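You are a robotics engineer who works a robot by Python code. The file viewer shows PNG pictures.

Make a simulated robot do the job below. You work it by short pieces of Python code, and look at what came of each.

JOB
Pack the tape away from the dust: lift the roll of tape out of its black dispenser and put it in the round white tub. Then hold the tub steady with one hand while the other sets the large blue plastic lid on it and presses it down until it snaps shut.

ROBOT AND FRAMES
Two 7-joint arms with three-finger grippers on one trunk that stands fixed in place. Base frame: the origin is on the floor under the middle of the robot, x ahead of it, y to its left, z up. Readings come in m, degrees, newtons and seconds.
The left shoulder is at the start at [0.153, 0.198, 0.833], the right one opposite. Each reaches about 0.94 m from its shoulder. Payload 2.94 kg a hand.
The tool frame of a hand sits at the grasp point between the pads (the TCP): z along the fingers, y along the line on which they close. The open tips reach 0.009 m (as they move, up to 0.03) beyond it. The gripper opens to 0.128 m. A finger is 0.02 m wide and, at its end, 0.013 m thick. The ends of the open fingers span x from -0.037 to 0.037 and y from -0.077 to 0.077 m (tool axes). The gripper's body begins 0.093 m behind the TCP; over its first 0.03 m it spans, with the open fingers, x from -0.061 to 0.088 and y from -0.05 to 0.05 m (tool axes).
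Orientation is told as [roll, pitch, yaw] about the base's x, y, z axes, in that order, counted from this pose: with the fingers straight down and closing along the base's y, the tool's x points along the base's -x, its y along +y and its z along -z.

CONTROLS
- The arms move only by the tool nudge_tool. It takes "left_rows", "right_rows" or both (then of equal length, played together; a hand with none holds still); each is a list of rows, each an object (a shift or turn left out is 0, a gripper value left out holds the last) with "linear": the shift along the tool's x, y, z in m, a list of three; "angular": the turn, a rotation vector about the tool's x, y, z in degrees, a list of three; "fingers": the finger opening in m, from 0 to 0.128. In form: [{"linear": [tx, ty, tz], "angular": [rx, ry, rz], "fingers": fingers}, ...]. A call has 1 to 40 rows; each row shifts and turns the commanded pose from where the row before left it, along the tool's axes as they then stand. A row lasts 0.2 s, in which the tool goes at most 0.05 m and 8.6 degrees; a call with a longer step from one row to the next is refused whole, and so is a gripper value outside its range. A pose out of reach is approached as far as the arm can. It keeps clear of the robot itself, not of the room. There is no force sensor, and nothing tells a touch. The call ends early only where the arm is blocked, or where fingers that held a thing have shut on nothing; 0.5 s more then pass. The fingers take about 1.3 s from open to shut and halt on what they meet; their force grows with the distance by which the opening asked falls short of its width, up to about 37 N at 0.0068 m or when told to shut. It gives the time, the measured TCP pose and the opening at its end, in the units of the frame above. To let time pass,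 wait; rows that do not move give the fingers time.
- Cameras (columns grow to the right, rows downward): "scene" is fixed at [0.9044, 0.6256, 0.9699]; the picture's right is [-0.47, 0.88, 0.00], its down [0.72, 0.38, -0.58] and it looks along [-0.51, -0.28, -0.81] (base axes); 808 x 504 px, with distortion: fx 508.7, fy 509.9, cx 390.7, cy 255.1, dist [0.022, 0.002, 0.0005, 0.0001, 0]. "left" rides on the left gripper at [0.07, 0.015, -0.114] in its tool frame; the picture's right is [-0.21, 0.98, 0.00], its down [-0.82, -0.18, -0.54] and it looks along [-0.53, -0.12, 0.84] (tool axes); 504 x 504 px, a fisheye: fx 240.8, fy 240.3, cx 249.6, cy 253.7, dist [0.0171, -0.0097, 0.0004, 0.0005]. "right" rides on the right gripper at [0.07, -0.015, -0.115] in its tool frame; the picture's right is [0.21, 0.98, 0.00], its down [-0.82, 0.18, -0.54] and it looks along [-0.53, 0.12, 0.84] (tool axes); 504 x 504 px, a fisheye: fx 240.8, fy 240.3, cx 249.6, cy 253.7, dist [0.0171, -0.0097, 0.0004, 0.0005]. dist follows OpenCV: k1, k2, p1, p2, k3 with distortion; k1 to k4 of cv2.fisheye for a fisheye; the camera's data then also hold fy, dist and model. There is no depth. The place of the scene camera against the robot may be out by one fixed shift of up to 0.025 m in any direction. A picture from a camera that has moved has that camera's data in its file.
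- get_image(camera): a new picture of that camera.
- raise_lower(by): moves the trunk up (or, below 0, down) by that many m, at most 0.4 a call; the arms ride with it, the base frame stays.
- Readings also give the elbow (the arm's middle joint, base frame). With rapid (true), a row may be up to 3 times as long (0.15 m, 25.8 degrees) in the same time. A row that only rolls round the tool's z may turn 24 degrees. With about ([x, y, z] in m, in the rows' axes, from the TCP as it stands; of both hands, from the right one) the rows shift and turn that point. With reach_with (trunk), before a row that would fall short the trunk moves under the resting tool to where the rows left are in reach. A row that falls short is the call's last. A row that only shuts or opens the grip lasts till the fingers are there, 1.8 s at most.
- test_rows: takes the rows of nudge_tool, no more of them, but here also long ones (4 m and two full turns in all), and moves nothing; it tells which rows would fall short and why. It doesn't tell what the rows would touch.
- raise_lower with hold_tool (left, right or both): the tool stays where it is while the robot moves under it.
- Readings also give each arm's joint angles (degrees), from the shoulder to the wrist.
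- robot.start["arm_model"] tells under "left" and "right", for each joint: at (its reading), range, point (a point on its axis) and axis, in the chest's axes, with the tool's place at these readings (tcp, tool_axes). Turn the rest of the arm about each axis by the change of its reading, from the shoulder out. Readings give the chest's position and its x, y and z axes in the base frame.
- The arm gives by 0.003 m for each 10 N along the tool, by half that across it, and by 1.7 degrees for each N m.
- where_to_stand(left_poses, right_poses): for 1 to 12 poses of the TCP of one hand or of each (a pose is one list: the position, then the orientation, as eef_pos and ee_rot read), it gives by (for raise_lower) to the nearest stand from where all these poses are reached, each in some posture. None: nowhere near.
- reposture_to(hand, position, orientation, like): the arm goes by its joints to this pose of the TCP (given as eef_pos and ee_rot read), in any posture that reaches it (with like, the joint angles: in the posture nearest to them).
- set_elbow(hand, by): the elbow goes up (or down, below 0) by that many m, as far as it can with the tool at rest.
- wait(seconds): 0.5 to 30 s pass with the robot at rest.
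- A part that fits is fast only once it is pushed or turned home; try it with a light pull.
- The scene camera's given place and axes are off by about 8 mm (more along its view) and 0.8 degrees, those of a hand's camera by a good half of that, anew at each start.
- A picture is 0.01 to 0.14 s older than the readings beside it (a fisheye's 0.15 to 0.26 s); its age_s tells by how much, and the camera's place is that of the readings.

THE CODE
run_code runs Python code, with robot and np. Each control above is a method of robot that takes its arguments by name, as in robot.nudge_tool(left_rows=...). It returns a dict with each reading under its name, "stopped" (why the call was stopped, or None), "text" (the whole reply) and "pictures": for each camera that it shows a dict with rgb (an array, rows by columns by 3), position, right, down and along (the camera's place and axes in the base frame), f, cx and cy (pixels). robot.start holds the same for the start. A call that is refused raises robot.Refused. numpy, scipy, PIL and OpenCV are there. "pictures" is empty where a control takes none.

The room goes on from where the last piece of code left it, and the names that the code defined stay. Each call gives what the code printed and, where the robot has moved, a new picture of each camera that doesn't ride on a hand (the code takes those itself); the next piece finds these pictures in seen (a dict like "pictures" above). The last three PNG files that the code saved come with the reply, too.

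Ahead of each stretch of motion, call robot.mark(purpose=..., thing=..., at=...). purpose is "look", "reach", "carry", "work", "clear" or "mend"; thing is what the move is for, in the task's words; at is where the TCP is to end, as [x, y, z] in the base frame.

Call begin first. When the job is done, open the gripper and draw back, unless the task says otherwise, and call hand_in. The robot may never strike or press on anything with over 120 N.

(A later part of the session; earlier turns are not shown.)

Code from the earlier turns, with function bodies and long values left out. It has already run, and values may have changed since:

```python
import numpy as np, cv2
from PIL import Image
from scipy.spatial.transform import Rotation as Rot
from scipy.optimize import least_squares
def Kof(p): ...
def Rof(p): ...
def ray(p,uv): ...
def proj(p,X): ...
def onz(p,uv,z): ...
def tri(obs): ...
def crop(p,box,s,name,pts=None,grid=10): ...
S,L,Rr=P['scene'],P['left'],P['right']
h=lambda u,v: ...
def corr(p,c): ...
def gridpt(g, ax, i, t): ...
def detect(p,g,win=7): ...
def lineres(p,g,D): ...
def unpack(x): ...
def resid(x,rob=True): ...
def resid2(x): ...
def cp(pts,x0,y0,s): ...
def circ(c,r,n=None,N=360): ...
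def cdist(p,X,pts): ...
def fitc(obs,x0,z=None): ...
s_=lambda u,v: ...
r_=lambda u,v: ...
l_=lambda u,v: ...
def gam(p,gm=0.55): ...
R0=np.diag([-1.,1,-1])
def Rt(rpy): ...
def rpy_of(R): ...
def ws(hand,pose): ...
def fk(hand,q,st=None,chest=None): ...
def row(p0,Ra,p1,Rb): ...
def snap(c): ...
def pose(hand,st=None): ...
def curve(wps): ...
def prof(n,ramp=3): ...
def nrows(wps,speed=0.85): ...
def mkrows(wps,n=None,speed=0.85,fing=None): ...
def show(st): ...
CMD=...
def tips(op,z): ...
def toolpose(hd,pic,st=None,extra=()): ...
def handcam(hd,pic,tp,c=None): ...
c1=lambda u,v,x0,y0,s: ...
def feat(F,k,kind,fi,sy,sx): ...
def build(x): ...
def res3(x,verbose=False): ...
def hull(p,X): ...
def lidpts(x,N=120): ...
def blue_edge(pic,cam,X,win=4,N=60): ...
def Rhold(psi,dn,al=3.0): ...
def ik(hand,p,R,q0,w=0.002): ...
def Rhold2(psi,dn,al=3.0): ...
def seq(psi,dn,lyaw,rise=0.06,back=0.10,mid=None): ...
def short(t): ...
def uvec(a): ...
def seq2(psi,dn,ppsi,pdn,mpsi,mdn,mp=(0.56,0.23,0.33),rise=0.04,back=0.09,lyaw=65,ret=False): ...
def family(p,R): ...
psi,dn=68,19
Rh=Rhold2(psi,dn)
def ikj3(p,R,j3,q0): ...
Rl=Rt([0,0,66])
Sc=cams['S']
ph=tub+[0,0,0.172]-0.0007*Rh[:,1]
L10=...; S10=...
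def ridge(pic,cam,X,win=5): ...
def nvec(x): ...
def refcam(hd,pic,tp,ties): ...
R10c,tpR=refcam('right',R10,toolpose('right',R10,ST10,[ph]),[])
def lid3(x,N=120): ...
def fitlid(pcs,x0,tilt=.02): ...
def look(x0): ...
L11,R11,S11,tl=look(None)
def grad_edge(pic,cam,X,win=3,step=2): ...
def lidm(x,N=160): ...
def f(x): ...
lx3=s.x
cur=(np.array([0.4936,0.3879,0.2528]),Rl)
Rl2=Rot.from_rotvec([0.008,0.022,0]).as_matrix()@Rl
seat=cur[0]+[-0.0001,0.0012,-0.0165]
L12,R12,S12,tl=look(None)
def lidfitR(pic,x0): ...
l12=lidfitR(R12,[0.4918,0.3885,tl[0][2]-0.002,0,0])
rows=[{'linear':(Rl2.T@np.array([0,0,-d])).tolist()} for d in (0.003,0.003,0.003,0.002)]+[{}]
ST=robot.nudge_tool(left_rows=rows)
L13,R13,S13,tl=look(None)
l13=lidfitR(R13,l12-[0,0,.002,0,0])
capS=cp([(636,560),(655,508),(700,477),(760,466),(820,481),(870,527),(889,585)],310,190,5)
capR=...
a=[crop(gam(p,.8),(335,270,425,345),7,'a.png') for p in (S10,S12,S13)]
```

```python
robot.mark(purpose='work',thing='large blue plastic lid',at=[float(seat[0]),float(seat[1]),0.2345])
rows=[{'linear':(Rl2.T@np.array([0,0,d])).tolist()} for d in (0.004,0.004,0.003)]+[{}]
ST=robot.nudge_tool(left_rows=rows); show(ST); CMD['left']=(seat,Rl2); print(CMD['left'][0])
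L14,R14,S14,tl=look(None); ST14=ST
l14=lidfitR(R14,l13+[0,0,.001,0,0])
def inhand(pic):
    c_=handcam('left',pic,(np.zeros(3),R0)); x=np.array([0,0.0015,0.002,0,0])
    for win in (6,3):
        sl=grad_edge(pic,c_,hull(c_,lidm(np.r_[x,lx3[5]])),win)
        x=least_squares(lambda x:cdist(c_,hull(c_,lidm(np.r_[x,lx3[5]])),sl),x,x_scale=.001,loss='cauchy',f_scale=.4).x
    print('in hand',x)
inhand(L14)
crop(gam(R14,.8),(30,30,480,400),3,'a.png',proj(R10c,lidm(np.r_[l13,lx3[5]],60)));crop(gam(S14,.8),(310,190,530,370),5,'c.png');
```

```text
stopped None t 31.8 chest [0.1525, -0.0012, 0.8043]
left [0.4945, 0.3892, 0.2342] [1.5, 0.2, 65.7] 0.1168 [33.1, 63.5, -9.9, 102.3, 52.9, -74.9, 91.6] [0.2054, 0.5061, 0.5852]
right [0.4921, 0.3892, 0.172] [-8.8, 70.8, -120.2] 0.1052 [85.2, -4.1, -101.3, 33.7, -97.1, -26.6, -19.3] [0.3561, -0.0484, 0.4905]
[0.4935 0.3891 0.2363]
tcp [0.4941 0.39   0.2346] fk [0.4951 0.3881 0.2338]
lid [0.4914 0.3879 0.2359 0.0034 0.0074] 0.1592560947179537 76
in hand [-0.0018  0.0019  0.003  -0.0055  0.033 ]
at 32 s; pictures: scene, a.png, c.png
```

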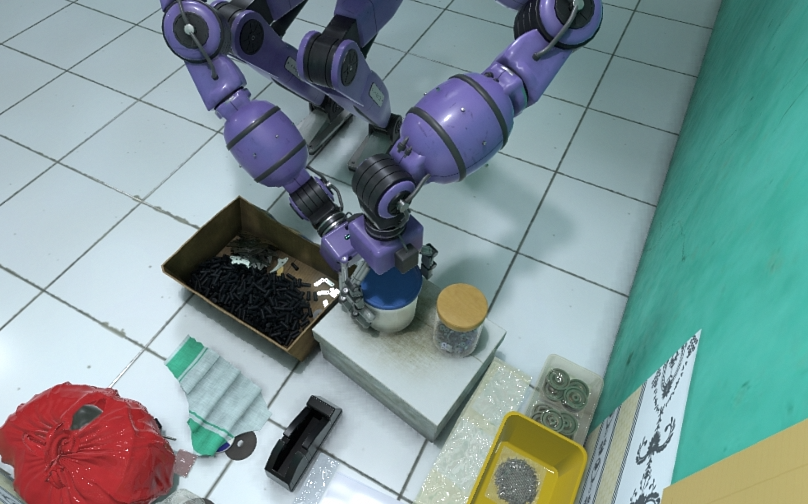

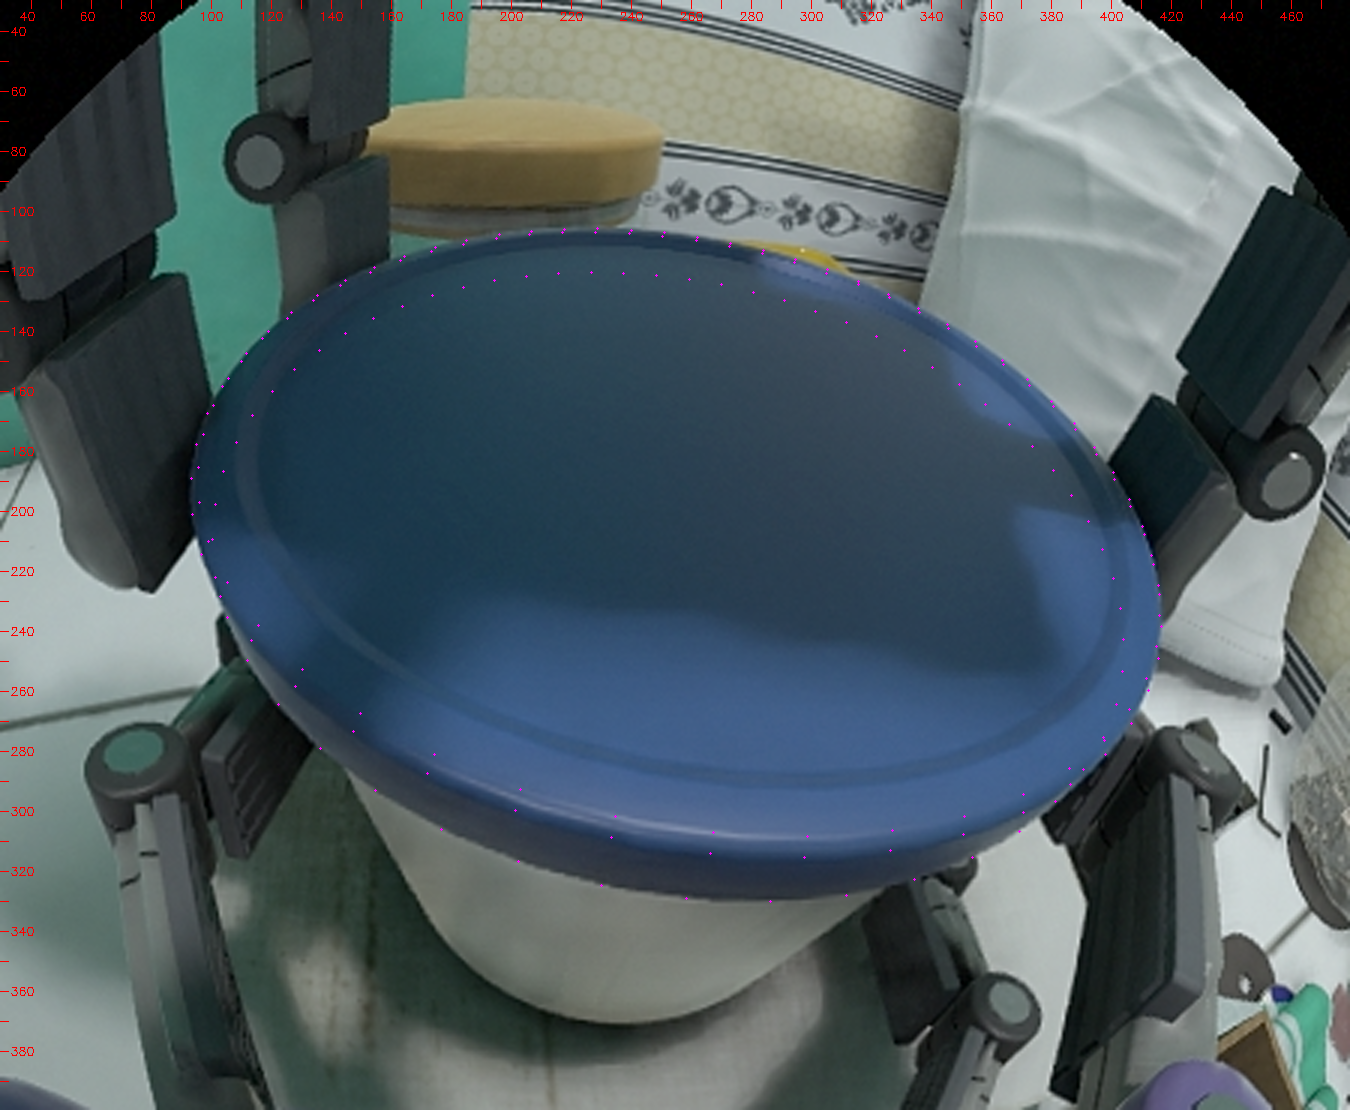

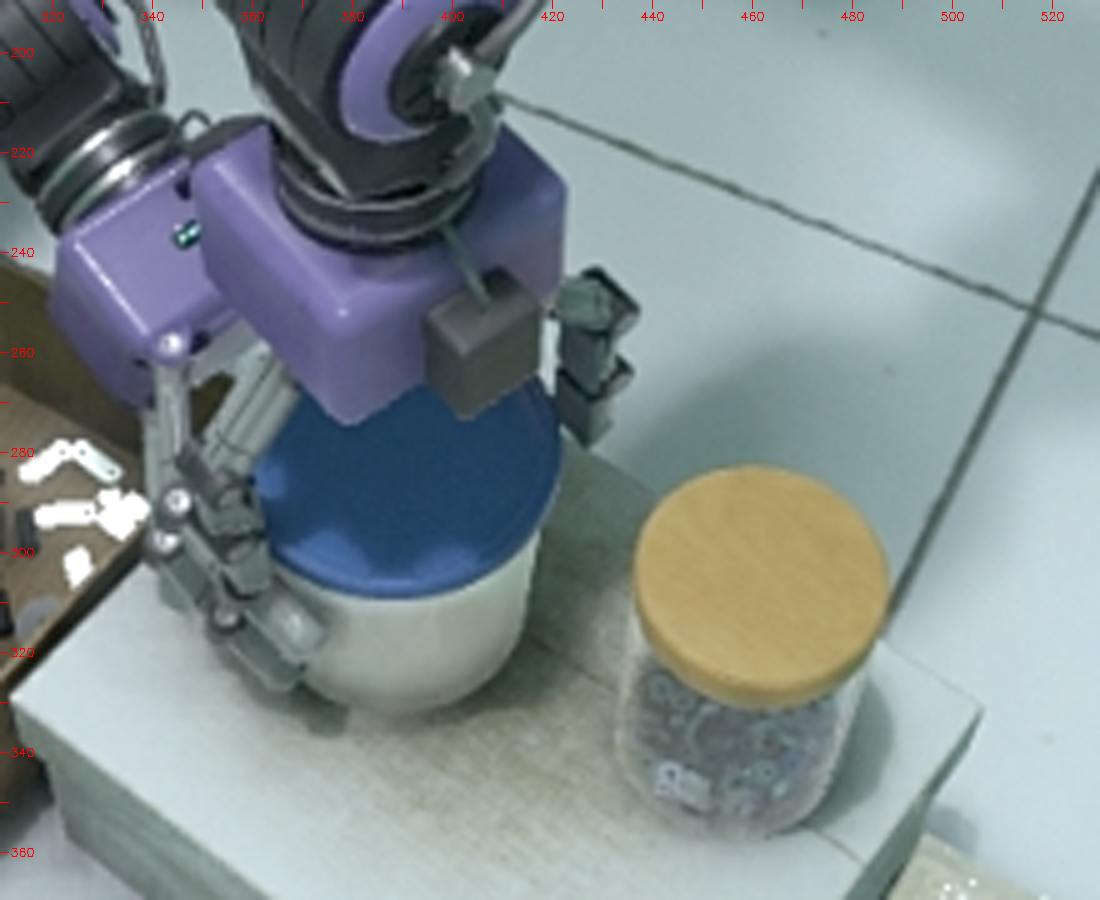

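```python
rows=[{'linear':(Rl2.T@np.array([0,0,d])).tolist()} for d in (0.002,0.0012)]
ST=robot.nudge_tool(left_rows=rows); show(ST); CMD['left']=(seat+[0,0,.0032],Rl2); print(CMD['left'][0])
L15,R15,S15,tl=look(None); ST15=ST
l15=lidfitR(R15,l14+[0,0,.001,0,0]); inhand(L15)
print('right',[toolpose('right',p)[0] for p in (R11,R12,R13,R14,R15)])
crop(gam(R15,.8),(30,30,480,400),3,'a.png',proj(R10c,lidm(np.r_[l13,lx3[5]],60)));
```

```text
stopped None t 32.5 chest [0.1526, -0.0011, 0.8042]
left [0.493, 0.389, 0.2354] [1.6, 0.0, 65.8] 0.1168 [32.8, 63.6, -9.8, 102.7, 52.8, -75.0, 91.9] [0.2021, 0.506, 0.5886]
right [0.4915, 0.3892, 0.175] [-8.9, 71.2, -120.3] 0.1052 [85.2, -3.9, -101.2, 34.1, -97.1, -26.7, -19.6] [0.3554, -0.0509, 0.4913]
[0.4935 0.3891 0.2395]
tcp [0.4925 0.3897 0.236 ] fk [0.4932 0.388  0.2344]
lid [0.4914 0.3879 0.2359 0.0039 0.0073] 0.18323349080323914 76
in hand [-0.0019  0.0018  0.0029 -0.0086  0.032 ]
right [array([0.4903, 0.3877, 0.1721]), array([0.4906, 0.3874, 0.1711]), array([0.4893, 0.3889, 0.1709]), array([0.491 , 0.3887, 0.1712]), array([0.4912, 0.3892, 0.1738])]
at 33 s; pictures: scene, a.png
```

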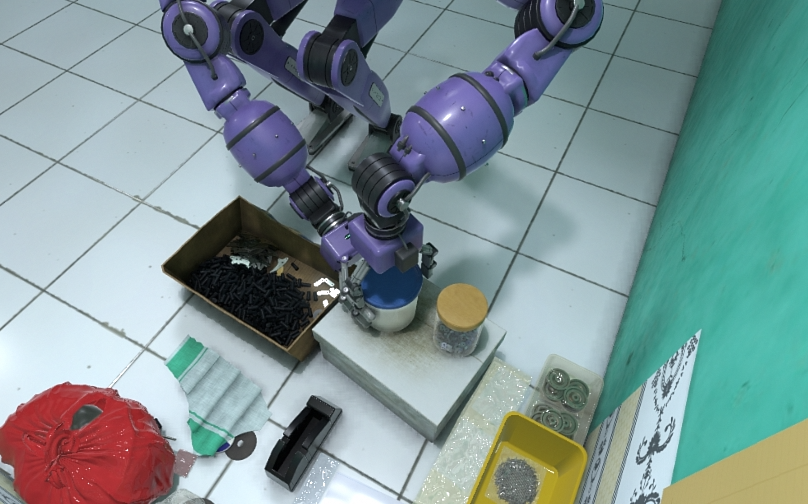

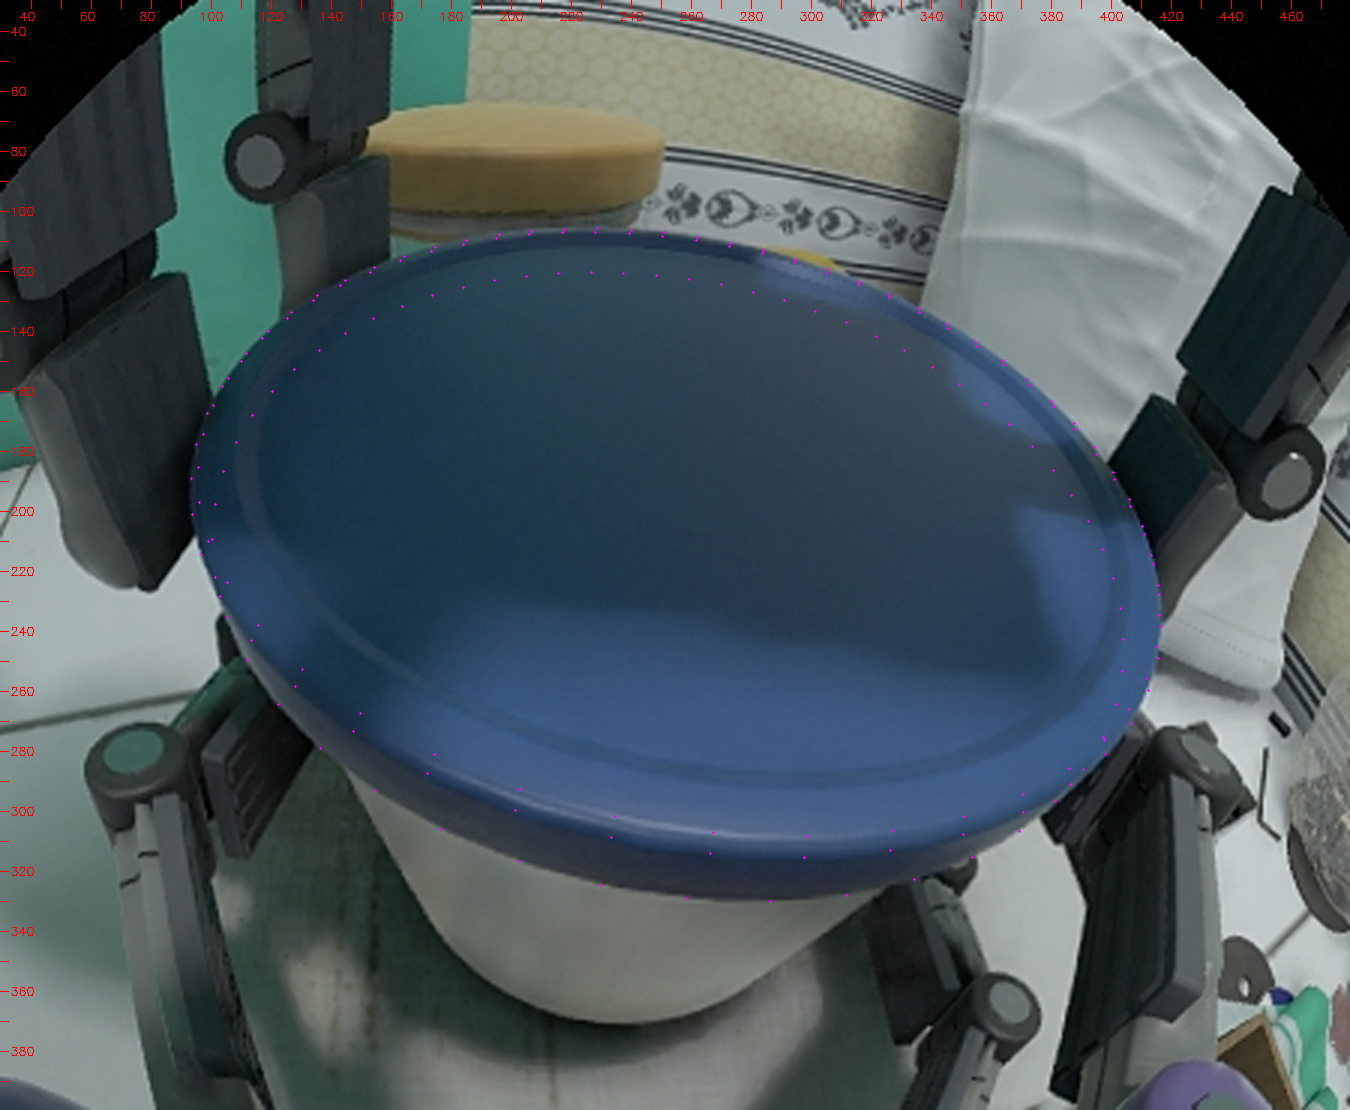

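```python
pl=CMD['left'][0]-[0,0,0.007]; endL=pl+[-0.01,0.03,0.15]; endR=ph-0.12*uvec(psi)+[0,0,0.06]
ll=[{'linear':(Rl2.T@np.array([0,0,-d])).tolist()} for d in (0.004,0.003)]+[{'fingers':0.128}]
rr=[{},{},{'fingers':0.128}]
ll+=mkrows([(pl,Rl2),(pl+[0,0,0.05],Rl2),(endL,Rl)],7)[0]
rr+=mkrows([(ph,Rh),(ph-0.05*uvec(psi)+[0,0,0.018],Rh),(endR,Rh)],7)[0]
t=robot.test_rows(left_rows=ll,right_rows=rr)['text']; print(t)
if 'every row' in t:
    robot.mark(purpose='clear',thing='round white tub and large blue plastic lid',at=endL.tolist())
    ST=robot.nudge_tool(left_rows=ll,right_rows=rr); show(ST)
    L16,R16,S16,tl=look(None)
    Rf,_=refcam('right',R16,toolpose('right',R16,ST),[]); Lf,_=refcam('left',L16,tl,[])
    fitlid([(S16,Sc),(R16,Rf),(L16,Lf)],np.array([.4915,.388,.235,0,0]))
    crop(gam(R16,.8),(100,60,400,330),3,'a.png',grid=0)
    Image.fromarray(np.vstack([crop(p,(150,180,620,504),2,'b.png',grid=0) for p in (S,S16)])).save('b.png')
```

```text
every row is in reach
stopped None t 35.4 chest [0.1526, -0.0011, 0.8047]
left [0.4854, 0.417, 0.3829] [-0.2, 0.3, 66.0] 0.128 [17.0, 76.3, 14.0, 117.4, 68.5, -81.1, 94.0] [0.1802, 0.5508, 0.686]
right [0.4448, 0.276, 0.234] [-8.6, 71.0, -119.9] 0.1273 [77.9, 24.0, -91.2, 82.2, -66.4, -25.8, -69.2] [0.3806, -0.2311, 0.4759]
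tcp [0.4848 0.4172 0.3828] fk [0.4846 0.4163 0.3824]
lid [ 0.4914  0.389   0.2347 -0.0035  0.0015] 0.21999742746190112 [57, 59, 60]
at 35 s; pictures: scene, a.png, b.png
```

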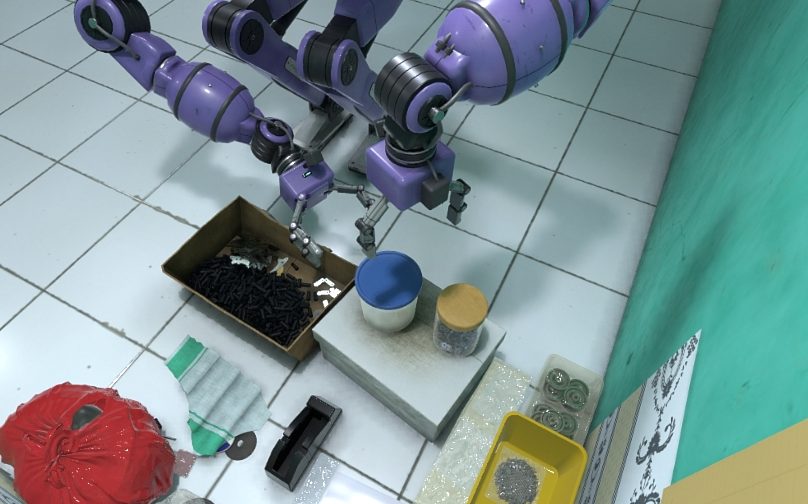

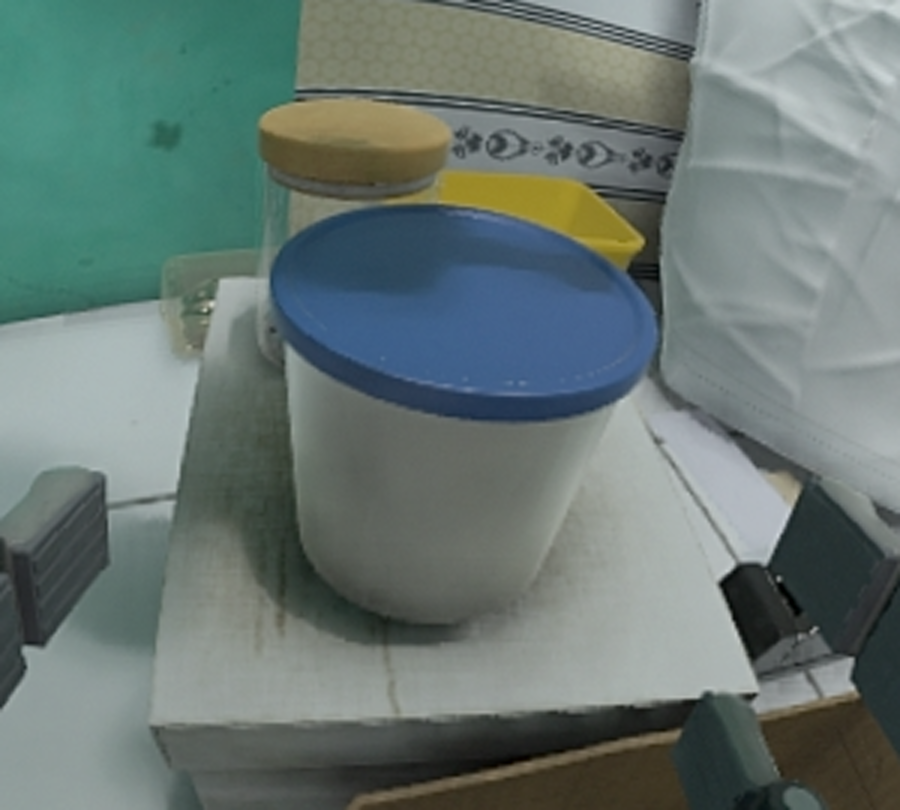

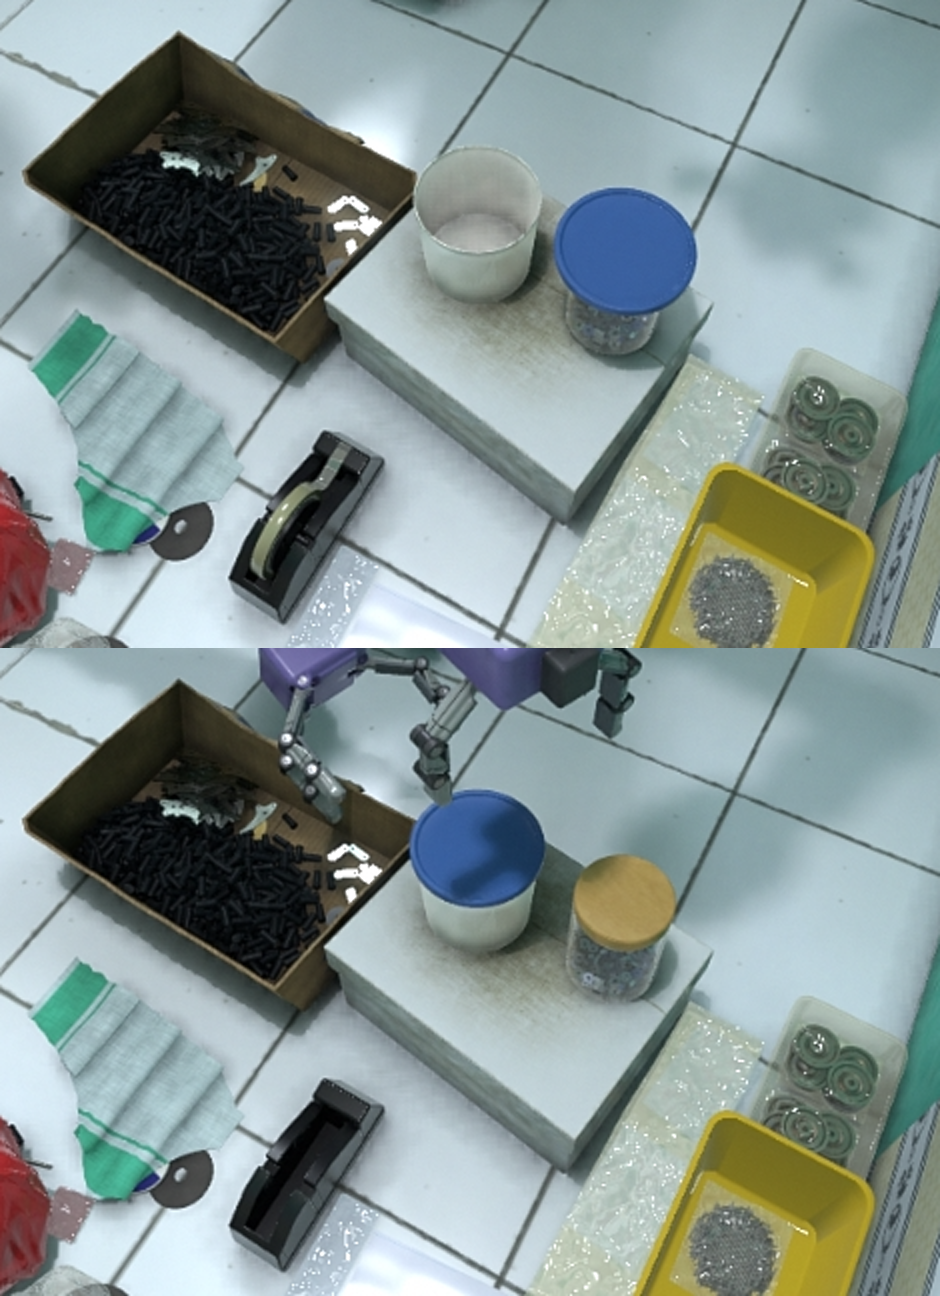

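Request:
hand_in()

```text
Handed in.
```

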